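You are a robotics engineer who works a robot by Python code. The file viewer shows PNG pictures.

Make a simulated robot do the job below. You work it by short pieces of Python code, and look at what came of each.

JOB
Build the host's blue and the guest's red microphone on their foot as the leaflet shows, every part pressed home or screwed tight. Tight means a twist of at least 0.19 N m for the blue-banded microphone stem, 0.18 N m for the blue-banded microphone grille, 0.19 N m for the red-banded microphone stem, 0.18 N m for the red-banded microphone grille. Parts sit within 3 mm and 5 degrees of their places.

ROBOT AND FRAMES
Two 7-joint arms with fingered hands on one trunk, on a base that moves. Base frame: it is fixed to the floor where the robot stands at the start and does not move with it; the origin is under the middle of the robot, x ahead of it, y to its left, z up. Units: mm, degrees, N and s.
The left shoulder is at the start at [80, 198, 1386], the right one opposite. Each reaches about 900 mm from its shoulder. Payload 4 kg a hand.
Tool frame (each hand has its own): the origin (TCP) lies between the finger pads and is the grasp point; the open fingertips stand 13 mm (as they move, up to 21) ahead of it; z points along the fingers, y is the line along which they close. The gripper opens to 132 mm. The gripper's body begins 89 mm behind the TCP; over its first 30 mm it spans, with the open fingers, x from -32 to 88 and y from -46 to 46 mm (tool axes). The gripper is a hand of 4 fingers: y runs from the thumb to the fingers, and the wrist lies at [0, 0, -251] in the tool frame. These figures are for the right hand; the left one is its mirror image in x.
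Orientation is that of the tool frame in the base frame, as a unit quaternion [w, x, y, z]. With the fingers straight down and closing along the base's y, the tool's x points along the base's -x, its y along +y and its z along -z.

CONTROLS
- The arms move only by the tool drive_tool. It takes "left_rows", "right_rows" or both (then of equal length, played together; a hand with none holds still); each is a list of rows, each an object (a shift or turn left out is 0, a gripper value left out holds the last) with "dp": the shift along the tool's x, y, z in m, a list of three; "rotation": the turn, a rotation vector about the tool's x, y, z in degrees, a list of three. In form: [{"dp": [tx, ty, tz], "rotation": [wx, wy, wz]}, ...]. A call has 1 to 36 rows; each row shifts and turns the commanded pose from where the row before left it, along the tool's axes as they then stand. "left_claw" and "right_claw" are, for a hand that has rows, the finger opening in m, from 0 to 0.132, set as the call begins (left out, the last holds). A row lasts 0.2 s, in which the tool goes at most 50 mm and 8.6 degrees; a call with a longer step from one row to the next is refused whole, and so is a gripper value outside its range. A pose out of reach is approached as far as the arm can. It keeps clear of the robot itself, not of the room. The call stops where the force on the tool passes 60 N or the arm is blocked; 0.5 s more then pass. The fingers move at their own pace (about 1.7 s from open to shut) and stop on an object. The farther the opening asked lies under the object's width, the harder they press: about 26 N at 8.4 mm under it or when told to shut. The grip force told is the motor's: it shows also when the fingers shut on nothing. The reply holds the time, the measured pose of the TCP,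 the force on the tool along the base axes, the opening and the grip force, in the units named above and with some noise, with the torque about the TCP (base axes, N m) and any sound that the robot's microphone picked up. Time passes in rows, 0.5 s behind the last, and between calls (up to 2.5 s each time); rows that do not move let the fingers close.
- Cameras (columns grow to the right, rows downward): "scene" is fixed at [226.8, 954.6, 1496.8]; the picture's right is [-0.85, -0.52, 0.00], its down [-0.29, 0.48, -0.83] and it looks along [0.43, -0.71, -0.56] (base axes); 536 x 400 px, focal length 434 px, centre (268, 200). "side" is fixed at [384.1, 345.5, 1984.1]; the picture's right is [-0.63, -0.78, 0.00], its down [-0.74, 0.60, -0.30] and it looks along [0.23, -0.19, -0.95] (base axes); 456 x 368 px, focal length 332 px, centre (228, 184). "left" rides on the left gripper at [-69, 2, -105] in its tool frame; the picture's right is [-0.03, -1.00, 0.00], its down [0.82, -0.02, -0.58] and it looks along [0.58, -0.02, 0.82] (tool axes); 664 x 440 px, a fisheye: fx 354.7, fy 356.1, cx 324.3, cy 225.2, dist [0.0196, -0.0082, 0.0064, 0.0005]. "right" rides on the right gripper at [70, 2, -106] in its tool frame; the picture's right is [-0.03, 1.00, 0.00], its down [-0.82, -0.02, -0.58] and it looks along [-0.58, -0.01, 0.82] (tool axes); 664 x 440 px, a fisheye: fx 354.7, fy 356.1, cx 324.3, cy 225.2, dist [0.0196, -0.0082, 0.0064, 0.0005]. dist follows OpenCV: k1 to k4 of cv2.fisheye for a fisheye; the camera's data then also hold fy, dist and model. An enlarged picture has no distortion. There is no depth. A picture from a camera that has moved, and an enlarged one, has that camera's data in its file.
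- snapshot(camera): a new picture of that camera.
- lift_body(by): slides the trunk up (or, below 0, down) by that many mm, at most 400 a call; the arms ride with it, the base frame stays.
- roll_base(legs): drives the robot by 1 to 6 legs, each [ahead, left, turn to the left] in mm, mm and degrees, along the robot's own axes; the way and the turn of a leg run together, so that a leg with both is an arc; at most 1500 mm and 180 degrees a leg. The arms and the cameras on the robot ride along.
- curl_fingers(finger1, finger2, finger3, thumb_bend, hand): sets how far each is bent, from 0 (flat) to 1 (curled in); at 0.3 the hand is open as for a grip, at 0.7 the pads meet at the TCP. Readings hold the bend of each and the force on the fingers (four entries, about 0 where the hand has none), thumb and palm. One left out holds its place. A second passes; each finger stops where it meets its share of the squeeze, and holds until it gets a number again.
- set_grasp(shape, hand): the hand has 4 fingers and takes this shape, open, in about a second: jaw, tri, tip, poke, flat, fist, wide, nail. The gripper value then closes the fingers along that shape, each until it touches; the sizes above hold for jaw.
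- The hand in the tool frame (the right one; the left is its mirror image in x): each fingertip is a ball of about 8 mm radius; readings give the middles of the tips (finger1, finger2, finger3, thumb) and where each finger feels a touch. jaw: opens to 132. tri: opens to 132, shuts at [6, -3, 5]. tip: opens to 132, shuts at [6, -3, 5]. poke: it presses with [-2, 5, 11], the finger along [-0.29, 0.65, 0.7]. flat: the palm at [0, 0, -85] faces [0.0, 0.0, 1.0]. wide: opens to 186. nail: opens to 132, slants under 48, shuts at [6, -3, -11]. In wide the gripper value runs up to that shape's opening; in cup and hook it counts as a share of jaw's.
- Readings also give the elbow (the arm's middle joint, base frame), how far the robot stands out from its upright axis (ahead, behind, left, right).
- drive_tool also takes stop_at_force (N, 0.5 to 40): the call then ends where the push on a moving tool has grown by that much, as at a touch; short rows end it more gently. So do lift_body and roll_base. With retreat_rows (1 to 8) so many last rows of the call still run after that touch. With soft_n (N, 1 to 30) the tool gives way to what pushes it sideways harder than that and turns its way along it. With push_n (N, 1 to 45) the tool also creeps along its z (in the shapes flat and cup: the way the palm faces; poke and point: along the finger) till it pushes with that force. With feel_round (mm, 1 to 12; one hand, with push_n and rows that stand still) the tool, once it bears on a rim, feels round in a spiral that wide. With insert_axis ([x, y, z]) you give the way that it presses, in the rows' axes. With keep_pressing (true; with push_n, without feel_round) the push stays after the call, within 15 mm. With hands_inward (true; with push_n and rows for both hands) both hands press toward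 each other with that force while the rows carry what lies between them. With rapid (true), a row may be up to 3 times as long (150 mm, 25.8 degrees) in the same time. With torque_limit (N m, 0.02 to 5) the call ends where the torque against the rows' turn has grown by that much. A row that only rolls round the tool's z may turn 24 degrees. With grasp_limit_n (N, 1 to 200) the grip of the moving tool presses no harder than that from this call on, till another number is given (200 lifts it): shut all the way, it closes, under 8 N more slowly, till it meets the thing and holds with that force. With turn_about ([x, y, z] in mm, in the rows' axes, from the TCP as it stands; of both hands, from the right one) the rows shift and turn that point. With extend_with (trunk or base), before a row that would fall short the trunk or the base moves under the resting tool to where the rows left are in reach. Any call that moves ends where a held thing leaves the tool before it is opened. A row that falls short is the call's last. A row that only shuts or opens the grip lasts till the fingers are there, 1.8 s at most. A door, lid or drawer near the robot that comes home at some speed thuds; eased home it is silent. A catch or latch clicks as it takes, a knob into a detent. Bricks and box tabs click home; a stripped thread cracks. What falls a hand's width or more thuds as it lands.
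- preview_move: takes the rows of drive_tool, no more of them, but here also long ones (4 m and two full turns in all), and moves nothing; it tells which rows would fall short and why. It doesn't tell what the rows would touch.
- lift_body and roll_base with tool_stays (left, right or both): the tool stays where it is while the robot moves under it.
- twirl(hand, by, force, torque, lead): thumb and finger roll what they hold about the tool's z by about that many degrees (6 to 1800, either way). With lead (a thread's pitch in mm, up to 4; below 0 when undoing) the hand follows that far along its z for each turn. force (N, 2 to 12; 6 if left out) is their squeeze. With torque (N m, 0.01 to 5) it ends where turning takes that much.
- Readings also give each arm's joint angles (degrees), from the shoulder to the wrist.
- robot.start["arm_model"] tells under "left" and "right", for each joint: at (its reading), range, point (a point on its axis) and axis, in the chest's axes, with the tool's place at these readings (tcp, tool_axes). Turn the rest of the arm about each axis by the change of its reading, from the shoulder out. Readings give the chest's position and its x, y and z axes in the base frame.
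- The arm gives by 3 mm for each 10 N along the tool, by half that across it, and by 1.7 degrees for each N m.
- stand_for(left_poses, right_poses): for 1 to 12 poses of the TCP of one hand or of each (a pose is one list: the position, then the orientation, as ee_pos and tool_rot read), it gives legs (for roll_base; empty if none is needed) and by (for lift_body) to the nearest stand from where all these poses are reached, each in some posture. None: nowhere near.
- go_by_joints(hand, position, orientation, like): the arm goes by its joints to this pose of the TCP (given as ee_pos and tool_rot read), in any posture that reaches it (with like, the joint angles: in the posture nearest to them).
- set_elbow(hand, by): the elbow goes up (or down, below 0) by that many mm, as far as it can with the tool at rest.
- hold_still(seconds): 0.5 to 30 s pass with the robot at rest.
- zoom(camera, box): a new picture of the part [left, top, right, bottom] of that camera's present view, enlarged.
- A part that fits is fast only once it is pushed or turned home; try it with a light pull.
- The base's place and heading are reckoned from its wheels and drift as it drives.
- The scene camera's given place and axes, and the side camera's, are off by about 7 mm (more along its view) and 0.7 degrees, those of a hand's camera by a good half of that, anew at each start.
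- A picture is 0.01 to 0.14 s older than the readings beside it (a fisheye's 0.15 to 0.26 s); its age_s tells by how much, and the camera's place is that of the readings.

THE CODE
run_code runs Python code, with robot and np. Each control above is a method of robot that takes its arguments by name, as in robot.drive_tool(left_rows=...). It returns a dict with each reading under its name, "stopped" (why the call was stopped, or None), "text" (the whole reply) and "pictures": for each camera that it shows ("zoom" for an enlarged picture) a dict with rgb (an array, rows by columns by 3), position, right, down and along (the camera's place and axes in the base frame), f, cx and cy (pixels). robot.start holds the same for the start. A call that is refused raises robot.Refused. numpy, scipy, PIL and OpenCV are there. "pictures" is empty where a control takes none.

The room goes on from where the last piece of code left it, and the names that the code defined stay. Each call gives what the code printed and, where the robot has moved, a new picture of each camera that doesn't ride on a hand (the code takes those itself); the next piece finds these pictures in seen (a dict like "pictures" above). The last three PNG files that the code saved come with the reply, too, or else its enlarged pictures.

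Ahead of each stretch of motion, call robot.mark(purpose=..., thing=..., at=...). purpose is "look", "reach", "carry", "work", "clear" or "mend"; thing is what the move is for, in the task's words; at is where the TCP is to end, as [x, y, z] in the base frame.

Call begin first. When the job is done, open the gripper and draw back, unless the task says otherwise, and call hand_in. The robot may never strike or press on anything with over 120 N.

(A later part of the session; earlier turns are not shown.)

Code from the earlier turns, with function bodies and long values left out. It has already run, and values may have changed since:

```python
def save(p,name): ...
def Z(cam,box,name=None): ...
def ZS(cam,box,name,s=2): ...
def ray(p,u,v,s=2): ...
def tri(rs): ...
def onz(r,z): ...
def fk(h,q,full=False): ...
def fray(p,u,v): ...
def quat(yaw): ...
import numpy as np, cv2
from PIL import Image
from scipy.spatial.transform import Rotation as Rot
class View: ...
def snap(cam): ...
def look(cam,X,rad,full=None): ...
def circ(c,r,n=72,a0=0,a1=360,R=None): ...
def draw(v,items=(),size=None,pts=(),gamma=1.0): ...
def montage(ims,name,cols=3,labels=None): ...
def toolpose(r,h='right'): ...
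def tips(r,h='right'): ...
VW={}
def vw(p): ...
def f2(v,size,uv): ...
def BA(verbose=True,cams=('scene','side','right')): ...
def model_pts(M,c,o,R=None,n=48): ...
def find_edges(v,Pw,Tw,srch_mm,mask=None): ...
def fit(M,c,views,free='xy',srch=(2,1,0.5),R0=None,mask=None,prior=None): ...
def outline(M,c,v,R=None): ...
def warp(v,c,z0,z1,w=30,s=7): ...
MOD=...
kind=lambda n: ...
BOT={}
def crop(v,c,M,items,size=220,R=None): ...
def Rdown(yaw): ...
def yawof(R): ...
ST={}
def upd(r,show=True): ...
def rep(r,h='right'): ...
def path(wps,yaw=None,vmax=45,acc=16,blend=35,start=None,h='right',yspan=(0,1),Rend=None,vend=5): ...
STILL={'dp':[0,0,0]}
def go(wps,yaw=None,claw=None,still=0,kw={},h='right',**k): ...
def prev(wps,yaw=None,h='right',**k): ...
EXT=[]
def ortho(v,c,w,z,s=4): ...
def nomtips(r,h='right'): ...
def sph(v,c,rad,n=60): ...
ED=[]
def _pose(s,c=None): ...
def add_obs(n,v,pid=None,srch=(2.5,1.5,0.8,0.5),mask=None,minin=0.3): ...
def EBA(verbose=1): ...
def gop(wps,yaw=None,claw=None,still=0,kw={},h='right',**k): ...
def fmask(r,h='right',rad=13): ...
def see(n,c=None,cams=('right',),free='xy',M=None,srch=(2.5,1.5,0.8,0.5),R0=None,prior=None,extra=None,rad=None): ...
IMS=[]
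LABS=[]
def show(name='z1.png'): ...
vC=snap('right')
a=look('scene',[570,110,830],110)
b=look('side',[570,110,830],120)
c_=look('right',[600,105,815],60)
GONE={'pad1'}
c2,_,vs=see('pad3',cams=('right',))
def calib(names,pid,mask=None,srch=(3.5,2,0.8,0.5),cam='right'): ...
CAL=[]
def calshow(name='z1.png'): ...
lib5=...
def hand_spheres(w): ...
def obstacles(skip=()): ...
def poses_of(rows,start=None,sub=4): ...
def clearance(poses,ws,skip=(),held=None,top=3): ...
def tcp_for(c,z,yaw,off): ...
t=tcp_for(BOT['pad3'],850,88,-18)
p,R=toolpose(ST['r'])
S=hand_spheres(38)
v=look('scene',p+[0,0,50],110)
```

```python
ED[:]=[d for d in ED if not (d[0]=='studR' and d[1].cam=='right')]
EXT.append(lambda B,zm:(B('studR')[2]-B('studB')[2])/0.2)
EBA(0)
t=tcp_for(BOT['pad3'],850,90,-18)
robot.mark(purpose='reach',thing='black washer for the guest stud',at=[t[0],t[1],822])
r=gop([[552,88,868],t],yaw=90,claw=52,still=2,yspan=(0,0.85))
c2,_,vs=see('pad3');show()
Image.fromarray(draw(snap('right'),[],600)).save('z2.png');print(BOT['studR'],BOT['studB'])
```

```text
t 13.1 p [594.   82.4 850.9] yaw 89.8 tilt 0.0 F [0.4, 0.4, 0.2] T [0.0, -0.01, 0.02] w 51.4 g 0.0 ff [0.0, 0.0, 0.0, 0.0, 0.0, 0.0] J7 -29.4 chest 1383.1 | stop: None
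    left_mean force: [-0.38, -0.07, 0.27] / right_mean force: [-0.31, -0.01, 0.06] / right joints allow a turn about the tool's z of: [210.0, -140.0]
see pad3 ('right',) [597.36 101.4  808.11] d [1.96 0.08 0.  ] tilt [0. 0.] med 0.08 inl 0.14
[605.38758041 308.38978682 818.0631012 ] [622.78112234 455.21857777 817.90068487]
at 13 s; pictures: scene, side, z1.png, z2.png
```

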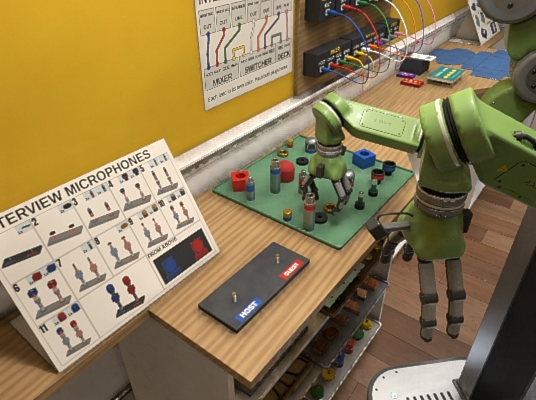

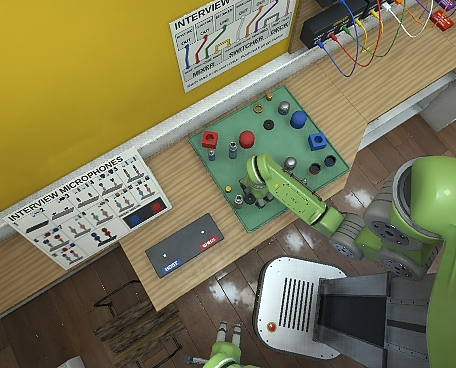

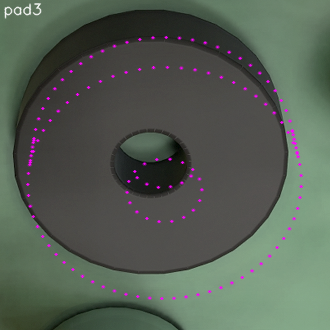

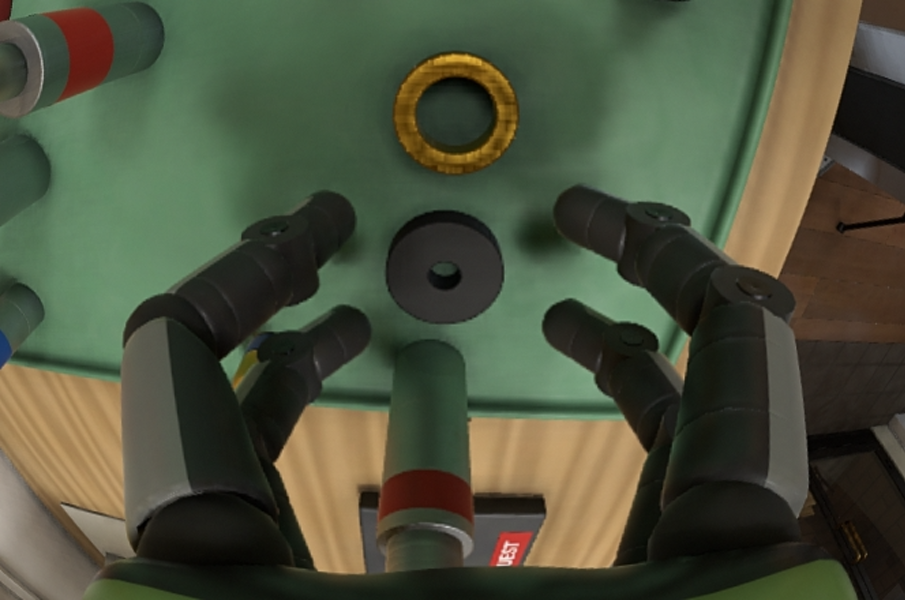

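```python
lib6=r'''
def coarse(M,c,v,rng=7,step=0.6,mask=None,R=None):
    R=np.eye(3) if R is None else R
    P,Tn,I=model_pts(M,c,v.pose()[0],R);P=P@R.T;Tn=Tn@R.T
    if mask is not None:
        k=mask(v,c+P);P=P[k];Tn=Tn[k]
    if len(P)<8: raise ValueError('hidden')
    uv=v.proj(c+P);t=v.proj(c+P+0.1*Tn)-uv;t/=np.linalg.norm(t,axis=1)[:,None]+1e-12;nn=np.c_[-t[:,1],t[:,0]]
    ppm=np.linalg.norm(v.proj(c+v.R[:,0])-v.proj(c));sg=max(1,0.35*ppm)
    im=cv2.GaussianBlur(np.sqrt(v.rgb.astype(np.float32)/255+0.003),(0,0),sg)
    gx=cv2.Sobel(im,-1,1,0)*sg/8;gy=cv2.Sobel(im,-1,0,1)*sg/8
    Jx=v.proj(c+P+[1,0,0])-uv;Jy=v.proj(c+P+[0,1,0])-uv
    g=np.arange(-rng,rng+0.01,step);D=np.array([(a,b) for a in g for b in g])
    G=(uv[None]+D[:,0,None,None]*Jx[None]+D[:,1,None,None]*Jy[None]-0.5).astype(np.float32)
    a=cv2.remap(gx,G[...,0],G[...,1],cv2.INTER_LINEAR);b=cv2.remap(gy,G[...,0],G[...,1],cv2.INTER_LINEAR)
    dn=np.linalg.norm(a*nn[None,:,0,None]+b*nn[None,:,1,None],axis=2);dt=np.linalg.norm(a*t[None,:,0,None]+b*t[None,:,1,None],axis=2)
    e=np.maximum(dn-dt,0);sc=(e/(e+0.02)).mean(1)
    return c+np.r_[D[sc.argmax()],0]
def add_obs(n,v,pid=None,srch=(1.0,0.6,0.4),mask=None,minin=0.3,rng=6):
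    v.pid=pid;M=MOD[kind(n)]
    c=coarse(M,BOT[n],v,rng,mask=mask) if rng else BOT[n]
    c,R,inf=fit(M,c,[v],'xy',srch,mask=mask)
    _,P,e,nn,w,ppm,_=inf['data'][0];r=((v.proj(c+P)-e)*nn).sum(1)/ppm;ok=np.abs(r)<0.45
    if inf['inl']>=minin and ok.sum()>8:
        ED.append((n,v,P[ok],e[ok],nn[ok],w[ok],ppm,(0.3 if v.cam!='right' else 0.2)*np.sqrt(max(ok.sum(),20)/6)))
    return (c-BOT[n]).round(2)[:2].tolist(),inf['inl']
def calib(names,pid,mask=None,cam='right',rng=7):
    full=snap(cam)
    for n in names:
        M=MOD[kind(n)];v=look(cam,BOT[n]+[0,0,M['h']/2],max(max(r for r,_ in M['circ'])+12,M['h']*0.6),full)
        try: print(n,add_obs(n,v,pid if cam=='right' else None,(1.2,0.7,0.4),mask,0.25,rng),end=' | ')
        except ValueError: print(n,'hidden',end=' | ');continue
        CAL.append((n,v))
    print()
def see(n,c=None,cams=('right',),free='xy',M=None,srch=(1.2,0.7,0.4),R0=None,prior=None,extra=None,rad=None,rng=6,nomask=False,quiet=False):
    M=M or MOD[kind(n)];c=BOT[n] if c is None else np.array(c,float);fm=fmask(ST['r']) if not nomask else (lambda v,P:np.ones(len(P),bool))
    mk=fm if extra is None else (lambda v,P:fm(v,P)&extra(v,P))
    vs=[look(k,c+[0,0,M.get('mid',M['h']/2)],rad or max(max(r for r,_ in M['circ'])+10,M['h']*0.6)) for k in cams]
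    c1=coarse(M,c,vs[0],rng,mask=mk,R=R0) if rng else c
    c2,R,inf=fit(M,c1,vs,free,srch,R0,mk,prior)
    if not quiet: print('see',n,cams,c2.round(2),'d',(c2-c).round(2),'tilt',inf['tilt'],'med',inf['med'],'inl',inf['inl'])
    for v in vs:
        O=outline(M,c2,v,R);IMS.append(crop(v,c2,M,[O[mk(v,O)]],330));LABS.append(n)
    return c2,R,vs
def fmask(r,h='right',rad=10):
    p,R=toolpose(r,h);segs=[]
    for t in np.array(r[h+'_fingertips']):
        s=np.sign(t[1]);y=abs(t[1]);x=18*np.sign(t[0])
        pts=[(x,s*(y-1),t[2],9.5),(x,s*(y+19-0.25*y),t[2]-18,rad+1),(x,s*(42+0.35*y),-45,rad+3),(x,s*38,-90,rad+3)]
        for a,b in zip(pts[:-1],pts[1:]):
            for u in np.linspace(0,1,8): segs.append(np.array(a)*(1-u)+np.array(b)*u)
    segs+=[(x,y,-100,13) for x in(-20,0,22) for y in np.linspace(-35,35,6)]
    S=np.array(segs);Cn=p+S[:,:3]@R.T;rr=S[:,3]
    def m(v,Pw):
        o=v.pose()[0];D=Pw-o;L=np.linalg.norm(D,axis=1);D=D/L[:,None];t=(Cn-o)@D.T
        d2=((Cn-o)**2).sum(1)[:,None]-t**2
        return ~((d2<rr[:,None]**2)&(t<L[None,:])&(t>0)).any(0)
    return m
'''
exec(lib6);open('lib.py','a').write(lib6)
calib(['pad3','ring1','stemR','bodyR'],'D');calib(['pad3','ring1'],None,fmask(ST['r']),'scene')
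EBA(2);calshow()
```

```text
pad3 ([3.85, -4.46], 0.59) | ring1 ([-0.4, -1.7], 0.76) | stemR ([-1.41, -1.15], 0.59) | bodyR ([-0.52, -2.13], 0.53) | 
pad3 ([4.46, -2.37], 0.44) | ring1 ([-0.05, 0.15], 0.37) | 
scene [ 3.55 -4.66  1.31 -0.07 -0.71  0.21] [2.63 1.55 1.29 0.04 0.14 0.1 ]
side [-9.61  0.67  8.35  0.37 -0.71 -0.38] [1.78 1.65 1.72 0.08 0.09 0.15]
right [-4.03  3.61 -2.78  0.55 -0.23  0.38] [0.51 0.93 1.33 0.07 0.11 0.14]
{'A': [-0.26, -0.66, 1.03, 0.03, 0.01, 0.01], 'B': [0.36, -0.15, -0.45, -0.03, -0.02, 0.0], 'C': [-0.21, 0.49, -0.42, 0.06, 0.02, 0.01], 'D': [-0.1, 0.3, -0.19, -0.02, -0.05, 0.0]}
median 0.11 bad [('pad3', 'right', 'D', 0.33), ('pad3', 'scene', None, 3.25)]
{'bodyB': [771.8, 40.6, 807.2], 'bodyR': [608.2, 146.6, 807.4], 'capB': [675.6, 139.0, 807.8], 'capR': [874.2, -228.6, 807.9], 'cell1': [531.9, -9.3, 806.7], 'cell2': [522.9, -87.8, 807.2], 'clipB': [523.2, -218.6, 806.9], 'clipR': [535.5, -154.3, 806.8], 'cubeB': [611.4, -239.0, 807.3], 'cubeR': [870.8, 72.3, 807.0], 'foamB': [723.8, -245.5, 807.7], 'foamR': [783.9, -37.0, 807.4], 'grB': [797.8, -237.6, 807.8], 'grR': [608.8, -100.9, 807.3], 'pad1': [534.6, 142.4, 807.7], 'pad2': [784.7, -149.7, 807.4], 'pad3': [600.2, 99.7, 803.8], 'ring1': [595.3, 42.5, 807.4], 'ring2': [865.2, -163.9, 807.5], 'stemB': [813.0, 108.0, 807.5], 'stemR': [701.6, 3.9, 807.3], 'studB': [622.6, 454.5, 817.4], 'studR': [605.6, 307.6, 817.6]} mat z 807.41
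at 13 s; pictures: z1.png
```

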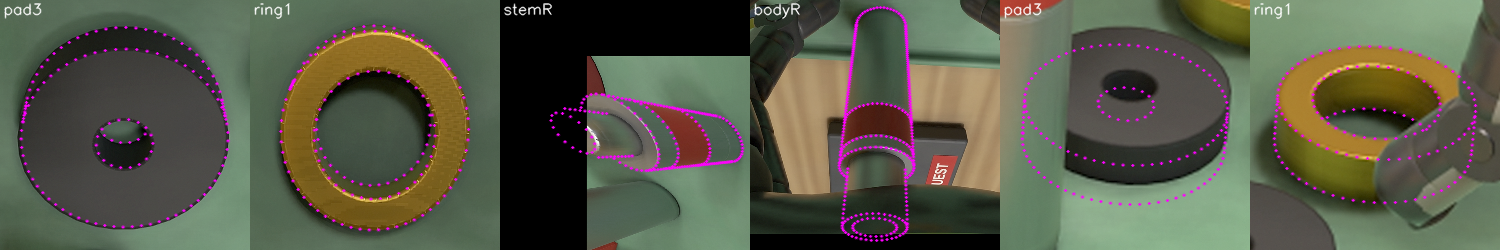

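```python
ED[:]=[d for d in ED if not (d[0]=='pad3' and d[1].pid=='C')]
BOT['pad3']=np.array([600,98.5,807.5]);EBA(1);print(BOT['pad3'],BOT['ring1'],BOT['studR'],BOT['studB'])
see('pad3');see('pad3',cams=('scene',));show()
for yaw in (84,88,92,96):
    print(yaw,clearance([(tcp_for(BOT['pad3'],821.5,yaw,-18),Rdown(yaw))],[34,52],skip=['pad3']))
```

```text
scene [ 3.61 -4.68  0.86 -0.07 -0.71  0.21] [2.63 1.55 1.29 0.04 0.14 0.1 ]
side [-9.58  0.76  7.9   0.38 -0.71 -0.38] [1.78 1.65 1.72 0.08 0.09 0.15]
right [-3.99  3.51 -2.94  0.55 -0.24  0.37] [0.51 0.93 1.33 0.07 0.11 0.14]
{'A': [-0.3, -0.62, 1.03, 0.03, 0.02, 0.02], 'B': [0.32, -0.13, -0.46, -0.03, -0.02, 0.01], 'C': [-0.17, 0.4, -0.38, 0.08, 0.0, -0.0], 'D': [-0.07, 0.3, -0.22, -0.04, -0.05, -0.01]}
median 0.11 bad []
 mat z 807.42
[600.38036187  97.8395965  807.40238686] [595.18615996  42.41853917 807.41034943] [605.4630973  307.65291278 817.59205149] [622.56292003 454.52116574 817.42941406]
see pad3 ('right',) [600.14  97.41 807.4 ] d [-0.24 -0.43  0.  ] tilt [0. 0.] med 0.11 inl 0.73
see pad3 ('scene',) [600.47  97.85 807.4 ] d [0.09 0.01 0.  ] tilt [0. 0.] med 0.05 inl 0.52
84 [('ring1', 4.2), ('bodyR', 21.3), ('capB', 30.9)]
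88 [('ring1', 2.2), ('bodyR', 20.7), ('capB', 27.9)]
92 [('ring1', -0.9), ('bodyR', 20.2), ('capB', 25.0)]
96 [('ring1', -3.8), ('bodyR', 19.7), ('capB', 22.4)]
at 13 s; pictures: z1.png
```

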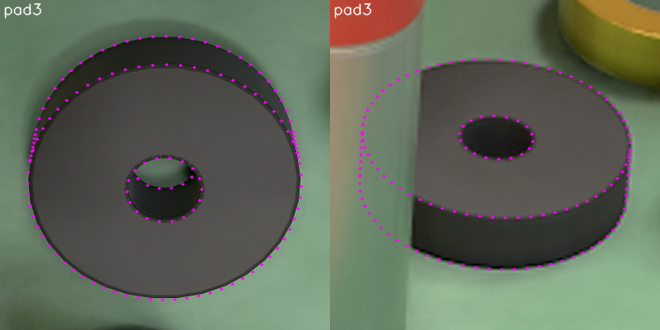

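```python
c=np.array([600.3,97.6,807.4]);t=tcp_for(c,826,85,-18)
r=gop([t+[0,0,10],t],yaw=85)
def down(d,f=2.5,step=2.0,retreat=0,h='right',**kw):
    n=int(np.ceil(abs(d)/step));rows=[{'dp':[0,0,d/n/1000]}]*n;a=dict(stop_at_force=f)
    if retreat: rows=rows+[{'dp':[0,0,-retreat/1000]}];a['retreat_rows']=1
    a[h+'_rows']=rows;a.update(kw)
    return upd(robot.drive_tool(**a))
r=down(9,2.5,1.5)
see('pad3');show();print(tips(r).round(1))
```

```text
t 14.0 p [600.5  77.7 825.8] yaw 85.1 tilt 0.2 F [0.3, -0.5, -0.1] T [0.0, -0.02, 0.01] w 51.4 g 0.1 ff [0.0, 0.0, 0.0, 0.1, 0.1, 0.1] J7 -22.6 chest 1383.1 | stop: None
    right joints allow a turn about the tool's z of: [200.0, -150.0]
t 15.8 p [599.3  78.3 819.9] yaw 85.1 tilt 0.2 F [-0.9, 0.2, 1.9] T [0.02, -0.11, 0.01] w 52.3 g 0.0 ff [0.1, 0.2, 1.8, 0.0, 0.0, 0.0] J7 -22.0 chest 1383.1 | stop: stopped in row 6 (right hand): the force on the tool changed by as much as was asked; the commanded pose now lies on the row's line, as far along as the tool got
    right_touch: [-, -, [-19.7, -34.1, 13.8], -] / right joints allow a turn about the tool's z of: [200.0, -150.0] / stopped in row 6 (right hand): the force on the tool changed by as much as was asked; the commanded pose now lies on the row's line, as far along as the tool got
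see pad3 ('right',) [600.15  97.98 807.4 ] d [-0.23  0.14  0.  ] tilt [0. 0.] med 0.14 inl 0.59
[[563.2  63.3 815. ]
 [566.2  99.4 815.2]
 [635.   93.4 815.3]
 [631.9  57.2 815. ]]
at 16 s; pictures: scene, side, z1.png
```

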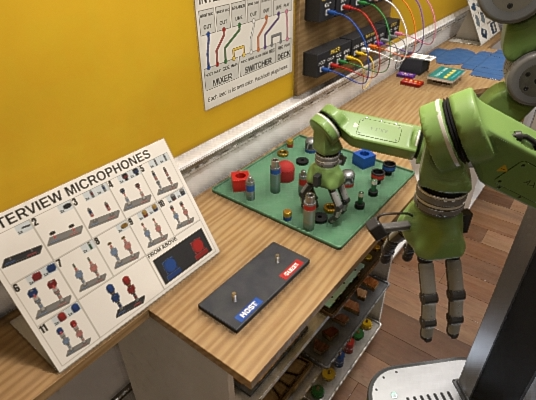

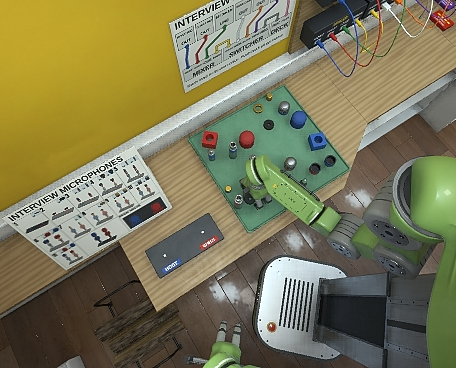

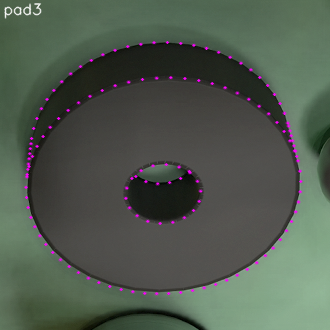

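```python
def rel(dw,n=1,yaw=0,h='right'):
    p,R=toolpose(ST['r'],h);d=(R.T@np.array(dw,float))/1000/n
    return [{'dp':d.tolist()}]*n
def drive(rows,claw=None,h='right',show=True,**kw):
    a={h+'_rows':rows};a.update(kw)
    if claw is not None: a[h+'_claw']=claw/1000
    return upd(robot.drive_tool(**a),show)
r=drive(rel([-0.3,1.2,0.8])+[STILL]*4,claw=37)
print(r['right_fingertips'])
Image.fromarray(draw(snap('right'),[],600)).save('z2.png')
```

```text
t 17.3 p [598.   80.2 821.6] yaw 85.1 tilt 0.2 F [-0.7, 0.8, 1.6] T [0.04, -0.01, -0.01] w 37.0 g 0.1 ff [0.1, 0.7, 1.5, 0.0, 0.1, 0.0] J7 -21.8 chest 1383.1 | stop: None
    left_mean force: [-0.21, 0.0, 0.11] / right_mean force: [0.19, -0.06, 0.69] / right_touch: [-, [-19.0, 21.5, 4.4], [-17.9, -23.3, 10.1], -] / right joints allow a turn about the tool's z of: [200.0, -150.0]
[[18.4, 26.3, 4.6], [-17.1, 27.7, 5.1], [-19.1, -27.9, 6.2], [18.2, -27.2, 5.5]]
at 17 s; pictures: scene, side, z2.png
```

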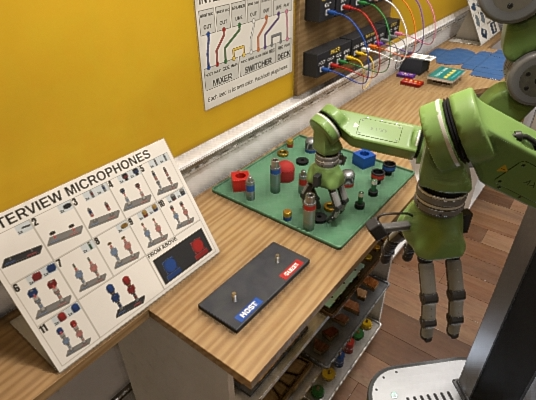

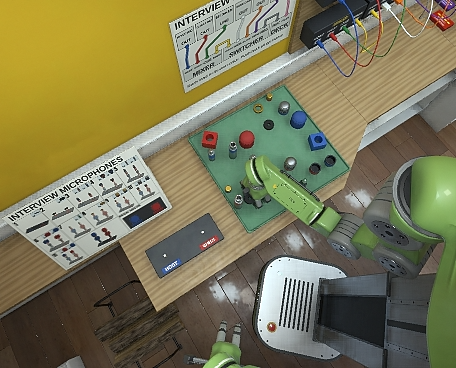

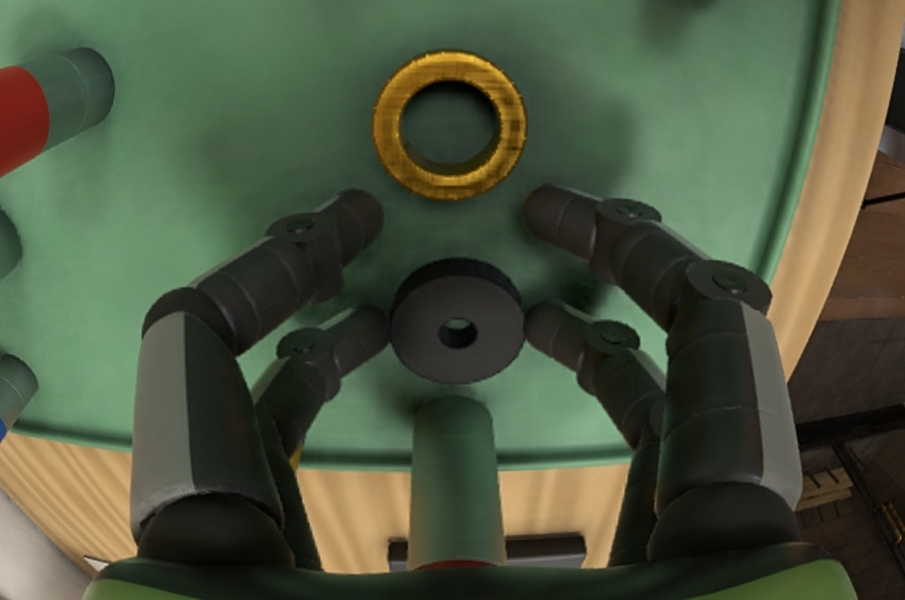

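```python
r=drive([STILL]*3,claw=30.5)
print(r['right_fingertips'])
if min(r['right_finger forces'][1:3])>3:
    robot.mark(purpose='carry',thing='black washer to the guest stud',at=[605,290,832])
    r=drive(rel([0,-1,16],2)+rel([0,-2,14],1)+[STILL]);print(r['right_fingertips'])
def held(n,off,zt,cams=('right',),free='xyz',M=None,**k):
    """fit the held part; zt = tool z of its bottom. returns its bottom in tool axes"""
    p,R=toolpose(ST['r']);c=p+R@np.array([off,0,zt]) if np.isscalar(off) else p+R@np.array([off[0],off[1],zt])
    c2,R2,vs=see(n,c,cams,free,M,**k);t=R.T@(c2-p);print('   in tool',t.round(2),'axis',(R.T@R2[:,2]).round(3));return t,c2,R2
held('pad3',-18,14,('right','scene'),'xyzab');show()
```

```text
t 18.8 p [597.9  80.2 822. ] yaw 85.1 tilt 0.2 F [-0.5, 0.0, 1.0] T [0.0, -0.03, -0.01] w 30.7 g 0.0 ff [0.0, 3.5, 4.1, 0.0, 0.1, 0.0] J7 -21.9 chest 1383.1 | stop: None
    left_mean force: [0.03, -0.01, 0.06] / right_mean force: [0.11, 0.28, 0.77] / right_touch: [-, [-18.8, 21.1, 6.1], [-18.4, -20.8, 7.4], -] / right joints allow a turn about the tool's z of: [200.0, -150.0]
[[18.2, 23.5, 4.9], [-18.2, 27.0, 5.7], [-18.0, -25.8, 6.3], [18.4, -23.4, 5.2]]
t 20.1 p [599.8  76.4 850.7] yaw 85.1 tilt 0.2 F [0.9, 0.4, -1.0] T [0.02, -0.02, 0.0] w 30.7 g 0.1 ff [0.1, 7.4, 7.4, 0.1, 0.0, 0.0] J7 -26.2 chest 1383.1 | stop: None
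    right_touch: [-, [-19.0, 19.9, 6.0], [-17.6, -20.9, 6.1], -] / right joints allow a turn about the tool's z of: [200.0, -150.0]
[[18.2, 23.5, 4.9], [-18.1, 25.4, 5.5], [-18.0, -25.8, 6.3], [18.4, -23.4, 5.2]]
see pad3 ('right', 'scene') [602.26  94.12 836.1 ] d [ 0.95 -0.17 -0.55] tilt [-2.   1.7] med 0.06 inl 0.41
   in tool [-17.91  -0.96  14.55] axis [-0.034 -0.024 -0.999]
at 20 s; pictures: scene, side, z1.png
```

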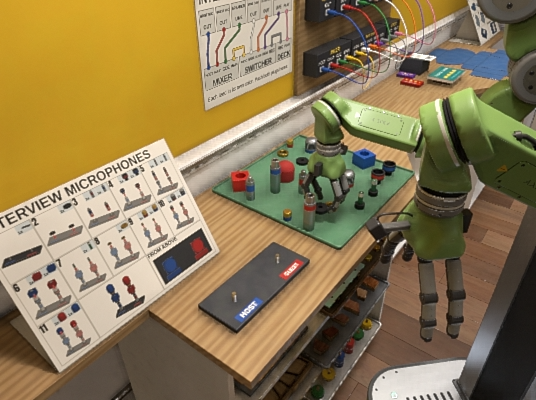

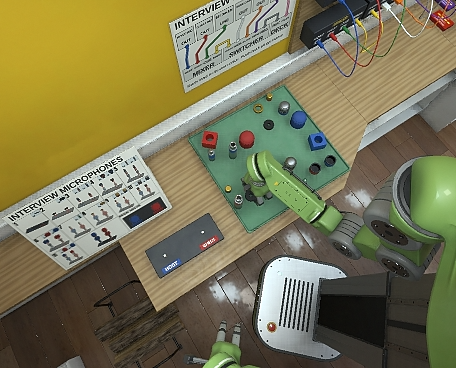

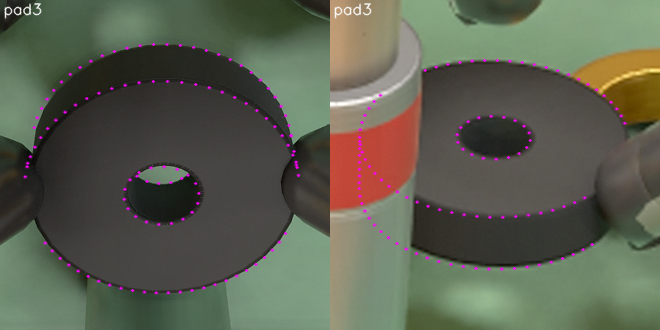

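```python
GONE.add('pad3')
def hs(r,z0,z1,off=-18): return np.array([(off,0,z,r) for z in np.arange(z0,z1+0.1,5)])
t=tcp_for(BOT['studR'],894,85,-18)
wp=[[600,72,950],[t[0],t[1]-10,950],t]
print(clearance(poses_of(path(wp,85)),[31],held=np.array([(-18+14*np.cos(a),14*np.sin(a),8,7) for a in np.arange(0,6.28,0.5)])))
r=gop(wp,85,still=2)
cS,_,_=see('studR',cams=('right',));see('studR',cams=('scene',));see('studR',cams=('right','scene'),free='xyz')
th,c2,R2=held('pad3',-18,14.5,('right','scene'),'xyzab');show()
```

```text
[('bodyR', 16.1), ('ring1', 21.2), ('studR', 40.6)]
t 23.0 p [604.  291.2 894.7] yaw 84.9 tilt 0.1 F [0.0, 1.2, -0.2] T [-0.02, -0.01, -0.02] w 30.2 g 0.0 ff [0.0, 13.5, 13.3, 0.0, 0.1, 0.0] J7 -2.1 chest 1382.2 | stop: None
    left_mean force: [-0.53, 0.01, 0.26] / right_mean force: [-0.21, 0.04, -0.14] / right_touch: [-, [-19.2, 21.7, 6.5], [-17.4, -19.7, 6.4], -] / right joints allow a turn about the tool's z of: [180.0, -180.0]
see studR ('right',) [605.89 308.7  817.59] d [0.43 1.04 0.  ] tilt [0. 0.] med 0.03 inl 0.91
see studR ('scene',) [605.78 306.82 817.59] d [ 0.32 -0.83  0.  ] tilt [0. 0.] med 0.07 inl 0.75
see studR ('right', 'scene') [605.85 308.12 818.89] d [0.39 0.46 1.3 ] tilt [0. 0.] med 0.02 inl 0.55
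see pad3 ('right', 'scene') [606.15 309.25 881.3 ] d [0.52 0.1  1.07] tilt [-1.1 -0.5] med 0.06 inl 0.46
   in tool [-18.15  -0.51  13.43] axis [-0.02   0.009 -1.   ]
at 23 s; pictures: scene, side, z1.png
```

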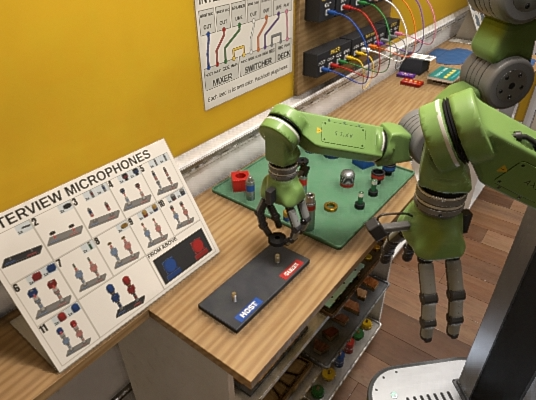

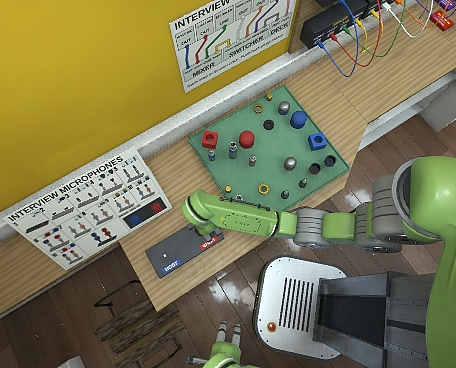

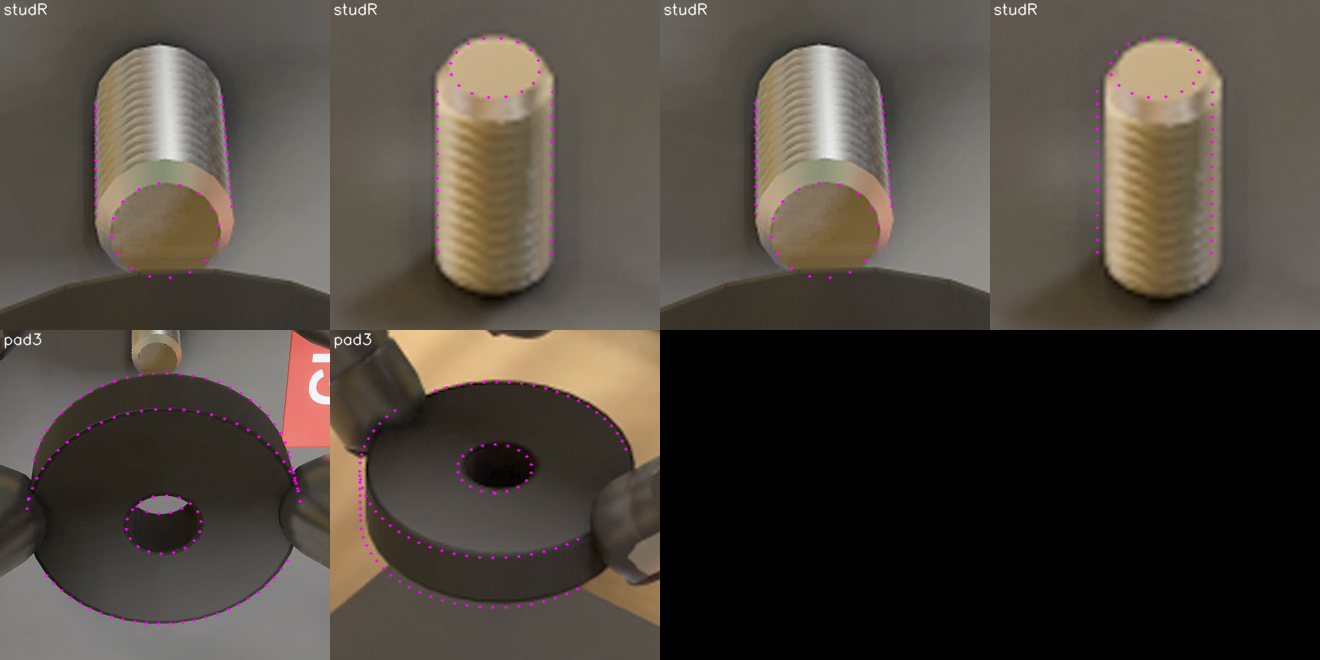

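```python
p,R=toolpose(ST['r'])
r=go([p+[-0.3,-1.1,-20],p+[-0.3,-1.1,-36]],85)
r=down(29,4,2.5)
Image.fromarray(draw(look('scene',[605,308,830],60),[],500)).save('z1.png')
```

```text
t 24.3 p [602.6 289.6 860. ] yaw 85.1 tilt 0.1 F [0.5, 1.0, -0.5] T [-0.02, -0.01, -0.04] w 30.2 g 0.0 ff [0.1, 15.5, 15.5, 0.0, 0.0, 0.1] J7 3.2 chest 1382.2 | stop: None
    right_touch: [-, [-18.9, 20.1, 6.8], [-18.1, -19.6, 5.0], -] / right joints allow a turn about the tool's z of: [170.0, -180.0]
t 27.5 p [604.1 290.3 830.8] yaw 85.1 tilt 0.1 F [0.5, 0.2, -0.6] T [0.02, 0.0, -0.01] w 30.3 g 0.1 ff [0.0, 20.7, 20.7, 0.0, 0.0, 0.1] J7 7.1 chest 1382.1 | stop: stopped in row 12 (right hand): the force on the tool changed by as much as was asked; the commanded pose now lies on the row's line, as far along as the tool got
    right_touch: [-, [-18.8, 20.4, 4.9], [-18.2, -20.0, 5.2], -] / right joints allow a turn about the tool's z of: [160.0, -180.0] / stopped in row 12 (right hand): the force on the tool changed by as much as was asked; the commanded pose now lies on the row's line, as far along as the tool got
at 27 s; pictures: scene, side, z1.png
```

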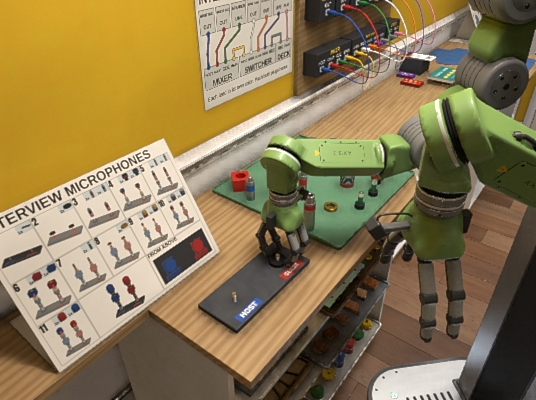

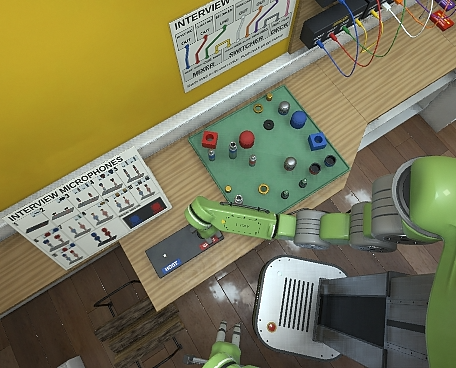

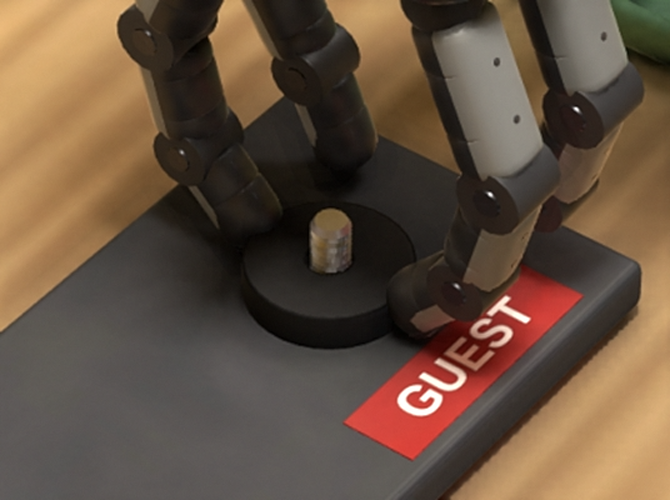

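```python
ZMAT=807.1;ZFOOT=817.4
BOT['studR']=np.array([605.8,307.9,ZFOOT])
def scan(n,z,off,ws,yaws=range(-60,181,15)):
    print(n,[(y,clearance([(tcp_for(BOT[n],z+dz,y,off),Rdown(y)) for dz in(0,20,40,70)],ws,skip=[n],top=1)[0]) for y in yaws])
scan('pad2',821,0,[44])
p,R=toolpose(ST['r'])
robot.mark(purpose='clear',thing='black washer on the guest stud',at=(p+[0,0,40]).tolist())
r=drive(rel([0,0,0.6])+[STILL],claw=46)
t=tcp_for(BOT['pad2'],850,60,0)
wp=[p+[0,0,125],[t[0]-10,t[1]+20,950],t]
print(clearance(poses_of(path(wp,60,blend=50)),[46]))
robot.mark(purpose='reach',thing='black washer for the host stud',at=[t[0],t[1],821])
r=gop(wp,60,still=2,blend=50)
c2,_,_=see('pad2');see('pad2',cams=('scene',));show()
```

```text
pad2 [(-60, ('ring2', 14.5)), (-45, ('foamB', 17.6)), (-30, ('grB', 9.4)), (-15, ('grB', 2.9)), (0, ('grB', 4.6)), (15, ('grB', 5.4)), (30, ('grB', 2.6)), (45, ('grB', 8.2)), (60, ('ring2', 10.9)), (75, ('ring2', 14.4)), (90, ('ring2', 12.6)), (105, ('ring2', 11.0)), (120, ('ring2', 14.5)), (135, ('foamB', 17.6)), (150, ('grB', 9.4)), (165, ('grB', 2.9)), (180, ('grB', 4.6))]
t 28.8 p [603.7 289.5 831.1] yaw 84.9 tilt 0.1 F [-0.3, -0.2, -0.4] T [-0.02, -0.02, 0.03] w 43.7 g 0.1 ff [0.0, 12.6, 12.6, 0.0, 0.0, 0.0] J7 7.0 chest 1382.2 | stop: None
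    right_touch: [-, [-19.1, 20.0, 3.7], [-17.4, -21.3, 4.3], -] / right joints allow a turn about the tool's z of: [160.0, -180.0]
[('studR', 17.2), ('pad2', 22.9), ('grB', 24.0)]
t 33.8 p [ 785.8 -149.3  849.3] yaw 60.2 tilt 0.4 F [-0.1, -0.7, 0.1] T [0.0, 0.01, -0.03] w 45.3 g 0.0 ff [0.2, 0.0, 0.1, 0.0, 0.0, 0.1] J7 -25.0 chest 1382.9 | stop: None
    left_mean force: [0.29, -0.14, -0.03] / right_mean force: [0.06, -0.01, 0.12] / right joints allow a turn about the tool's z of: [200.0, -150.0]
see pad2 ('right',) [ 786.06 -149.42  807.45] d [1.42 0.39 0.  ] tilt [0. 0.] med 0.05 inl 0.89
see pad2 ('scene',) [ 784.7  -150.1   807.45] d [ 0.07 -0.29  0.  ] tilt [0. 0.] med 0.07 inl 0.39
at 34 s; pictures: scene, side, z1.png
```

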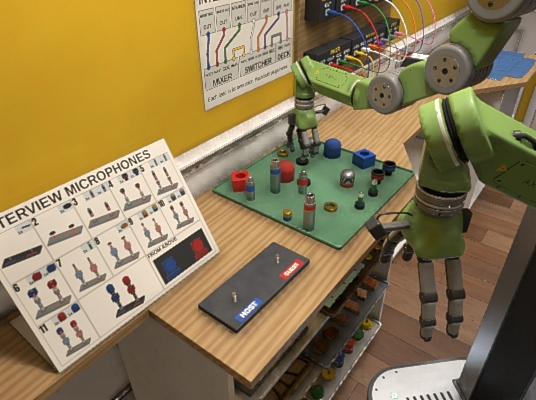

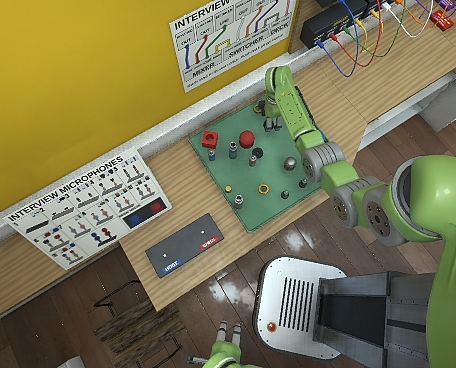

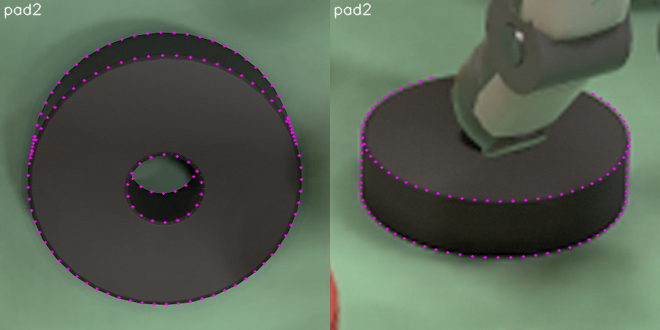

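```python
print(ST['r']['text'][-600:])
a=look('scene',[730,-10,830],130);b=look('side',[730,-10,830],130)
montage([draw(a,[],640),draw(b,[],640)],'z1.png')
Image.fromarray(draw(snap('right'),[],600)).save('z2.png')
def survey(cam='scene',names=None):
    full=snap(cam)
    for n in names or BOT:
        if n in GONE:continue
        M=MOD[kind(n)];v=look(cam,BOT[n]+[0,0,M['h']/2],max(35,M['h']*.6),full);c,R,inf=fit(M,coarse(M,BOT[n],v,3),[v],'xy',(1,.5));print(n,(c-BOT[n]).round(1)[:2],inf['inl'],end=' | ')
    print()
survey();survey('side')
```

```text
[0.56, 0.56, 0.56, 0.56]
right_finger forces: [0.2, 0.0, 0.1, 0.0, 0.0, 0.1]
right_fingertips: [[18.4, 31.2, 5.0], [-17.9, 31.3, 5.5], [-18.6, -31.5, 5.1], [17.5, -30.6, 5.1]]
right_joint angles: [58.9, 20.7, 24.6, 45.5, 144.2, 110.9, -25.0]
right_elbow: [494.7, -51.7, 1133.9]
right joints allow a turn about the tool's z of: [200.0, -150.0]
trunk travel left (down, up): [-792.0, 48.0]
robot x, y, heading: [110.8, 113.7, 40.0]
stands out: [447.0, 275.0, 275.0, 708.0]
chest position: [116.2, 113.2, 1382.9]
chest axes: [[0.7644, 0.6447, -0.0012], [-0.6447, 0.7644, 0.0013], [0.0017, -0.0002, 1.0]]
stemB [-0.   0.1] 0.57 | stemR [ 0.1 -0.2] 0.51 | bodyB [-0.1  0.3] 0.65 | pad2 [ 0.  -0.2] 0.48 | cubeR [-0.2  0.2] 0.8 | bodyR [-0.  0.] 0.6 | capB [-0.1  0.2] 0.41 | ring1 [-1.1  1.4] 0.25 | cell1 [ 0.1 -0.6] 0.49 | cell2 [-0.2  0.1] 0.4 | clipR [-0.2  0.2] 0.45 | clipB [-0.1  0.4] 0.43 | cubeB [ 0.  -0.1] 0.8 | studB [-0.2  0.2] 0.66 | studR [ 0.  -1.2] 0.77 | capR [ 1.6 -2.4] 0.3 | ring2 [-0.5  0.7] 0.39 | grB [3.5 2.5] 0.14 | foamB [-0.3  0.8] 0.53 | foamR [-0.3  0.7] 0.35 | grR [-0.1  0. ] 0.66 | 
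stemB [-0.1 -0. ] 0.31 | stemR [-0.1  0. ] 0.42 | bodyB [-0.1 -0. ] 0.55 | pad2 [0. 0.] 0.43 | cubeR [-0.  -0.1] 0.5 | bodyR [-0.1  0.1] 0.44 | capB [-0.   0.1] 0.53 | ring1 [ 0.5 -3.6] 0.31 | cell1 [-0.   0.1] 0.56 | cell2 [-0.2 -0.1] 0.68 | clipR [ 3.  -0.3] 0.09 | clipB [ 0.8 -3.3] 0.1 | cubeB [-3.  -1.8] 0.05 | studB [ 0.1 -0.6] 0.25 | studR [-0.1 -1.3] 0.61 | capR [ 3.3 -1.5] 0.22 | ring2 [0.1 0.1] 0.4 | grB [-2.3 -3.6] 0.15 | foamB [-0.7  1.9] 0.06 | foamR [ 0.2 -0.1] 0.7 | grR [-0.1  0.5] 0.34 |
at 34 s; pictures: z1.png, z2.png
```

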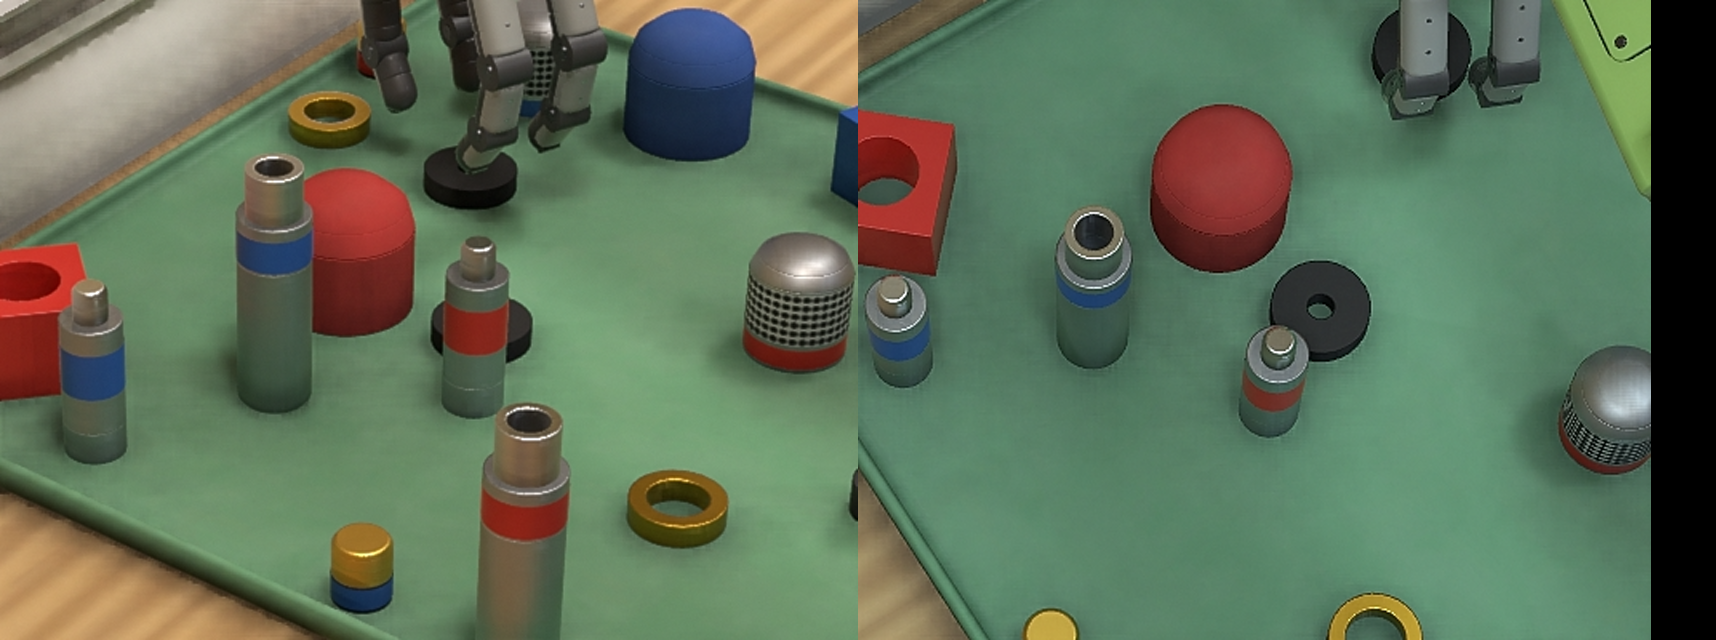

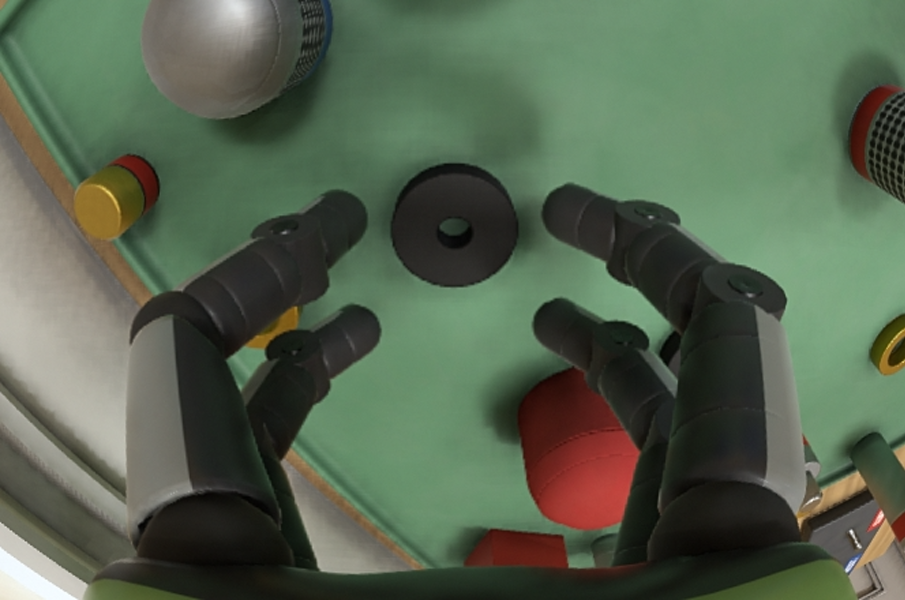

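```python
BOT['pad4']=tri([a.ray(*(np.array([482,326])*400/640)),b.ray(*(np.array([1320-858,306])*368/640))])[0]-[0,0,10];BOT['pad4'][2]=807.3
c4,_,_=see('pad4',cams=('side','scene'),nomask=True);BOT['pad4']=c4;show()
p,R=toolpose(ST['r']);t=np.array([785.9,-149.5,820.9])
d=t-p
rows=rel([d[0],d[1],d[2]*0.3],2)+rel([0,0,d[2]*0.7],5)
r=drive(rows,claw=40,stop_at_force=3)
r=drive([STILL]*3,claw=0,grasp_limit_n=12);print(r['right_fingertips'])
```

```text
see pad4 ('side', 'scene') [720.63 -39.34 807.3 ] d [-1.02  1.42  0.  ] tilt [0. 0.] med 0.06 inl 0.39
t 35.6 p [ 786.1 -149.4  820.5] yaw 60.2 tilt 0.4 F [0.5, 0.8, -0.8] T [0.03, 0.0, 0.01] w 38.6 g 0.0 ff [0.1, 0.0, 0.1, 0.0, 0.1, 0.1] J7 -21.9 chest 1382.9 | stop: None
    right joints allow a turn about the tool's z of: [190.0, -150.0]
t 37.1 p [ 785.7 -149.2  820.2] yaw 60.2 tilt 0.4 F [-0.2, 0.0, 0.2] T [0.0, 0.0, 0.02] w 20.6 g 12.3 ff [11.4, 11.0, 10.1, 0.0, 10.0, 0.1] J7 -21.9 chest 1382.9 | stop: None
    left_mean force: [-0.08, 0.06, 0.09] / right_mean force: [0.18, -0.16, 0.27] / right_touch: [[14.7, 14.4, 5.2], [-15.3, 14.0, 4.5], [-15.5, -13.9, 4.7], [14.9, -12.2, 5.1]] / right joints allow a turn about the tool's z of: [190.0, -150.0]
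[[17.7, 16.9, 5.4], [-17.6, 17.3, 5.0], [-18.2, -17.9, 5.0], [18.6, -17.0, 5.0]]
at 37 s; pictures: scene, side, z1.png
```

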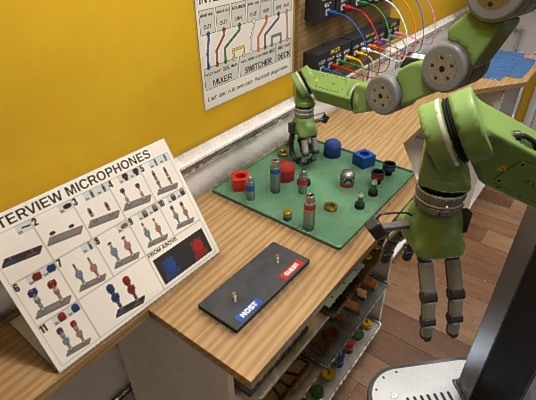

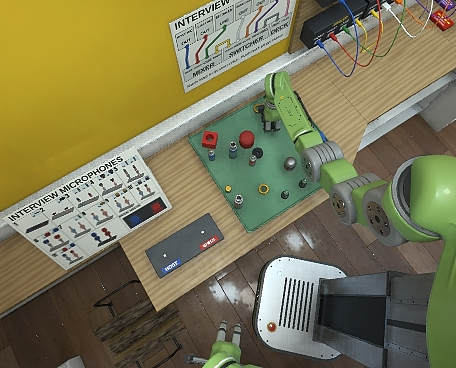

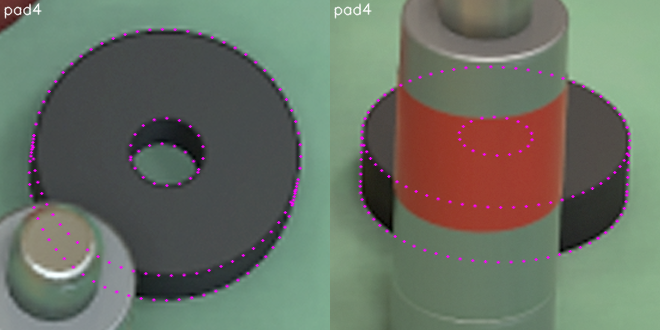

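```python
GONE.add('pad2');BOT['studB']=np.array([622.7,454.5,ZFOOT])
p,R=toolpose(ST['r'])
t=tcp_for(BOT['studB'],898,60,0)
robot.mark(purpose='carry',thing='black washer to the host stud',at=[t[0],t[1],831])
wp=[[p[0],p[1],950],[t[0]+8,t[1]-30,950],t]
print(clearance(poses_of(path(wp,60,blend=55)),[21],held=np.array([(14*np.cos(a),14*np.sin(a),8,7) for a in np.arange(0,6.28,0.5)])))
r=gop(wp,60,still=2,blend=55)
cS,_,_=see('studB',cams=('right',));see('studB',cams=('scene',));see('studB',cams=('right','scene'),free='xyz')
th,c2,R2=held('pad2',0,13.2,('right','scene'),'xyzab');show()
```

```text
[('ring2', 16.0), ('grB', 20.8), ('bodyB', 24.2)]
t 42.7 p [620.9 453.1 897.3] yaw 60.1 tilt 0.1 F [-0.4, -0.3, 0.4] T [-0.01, 0.03, 0.03] w 19.8 g 11.6 ff [12.5, 13.9, 13.6, 0.0, 14.0, 0.0] J7 43.7 chest 1385.2 | stop: None
    left_mean force: [-0.13, 0.24, 0.09] / right_mean force: [-0.14, 0.31, -0.12] / right_touch: [[15.6, 14.1, 5.4], [-14.8, 15.1, 5.0], [-15.5, -13.6, 5.3], [14.7, -13.2, 5.3]] / right joints allow a turn about the tool's z of: [130.0, -220.0]
see studB ('right',) [619.83 453.06 817.4 ] d [-2.87 -1.44  0.  ] tilt [0. 0.] med 0.03 inl 0.3
see studB ('scene',) [622.5  454.67 817.4 ] d [-0.2   0.17  0.  ] tilt [0. 0.] med 0.06 inl 0.75
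see studB ('right', 'scene') [620.22 453.97 816.94] d [-2.48 -0.53 -0.46] tilt [0. 0.] med 0.06 inl 0.33
see pad2 ('right', 'scene') [622.15 450.8  884.28] d [ 1.24 -2.28  0.18] tilt [-2.3 -0.6] med 0.08 inl 0.22
   in tool [ 1.36 -2.21 13.03] axis [-0.029  0.028 -0.999]
at 43 s; pictures: scene, side, z1.png
```

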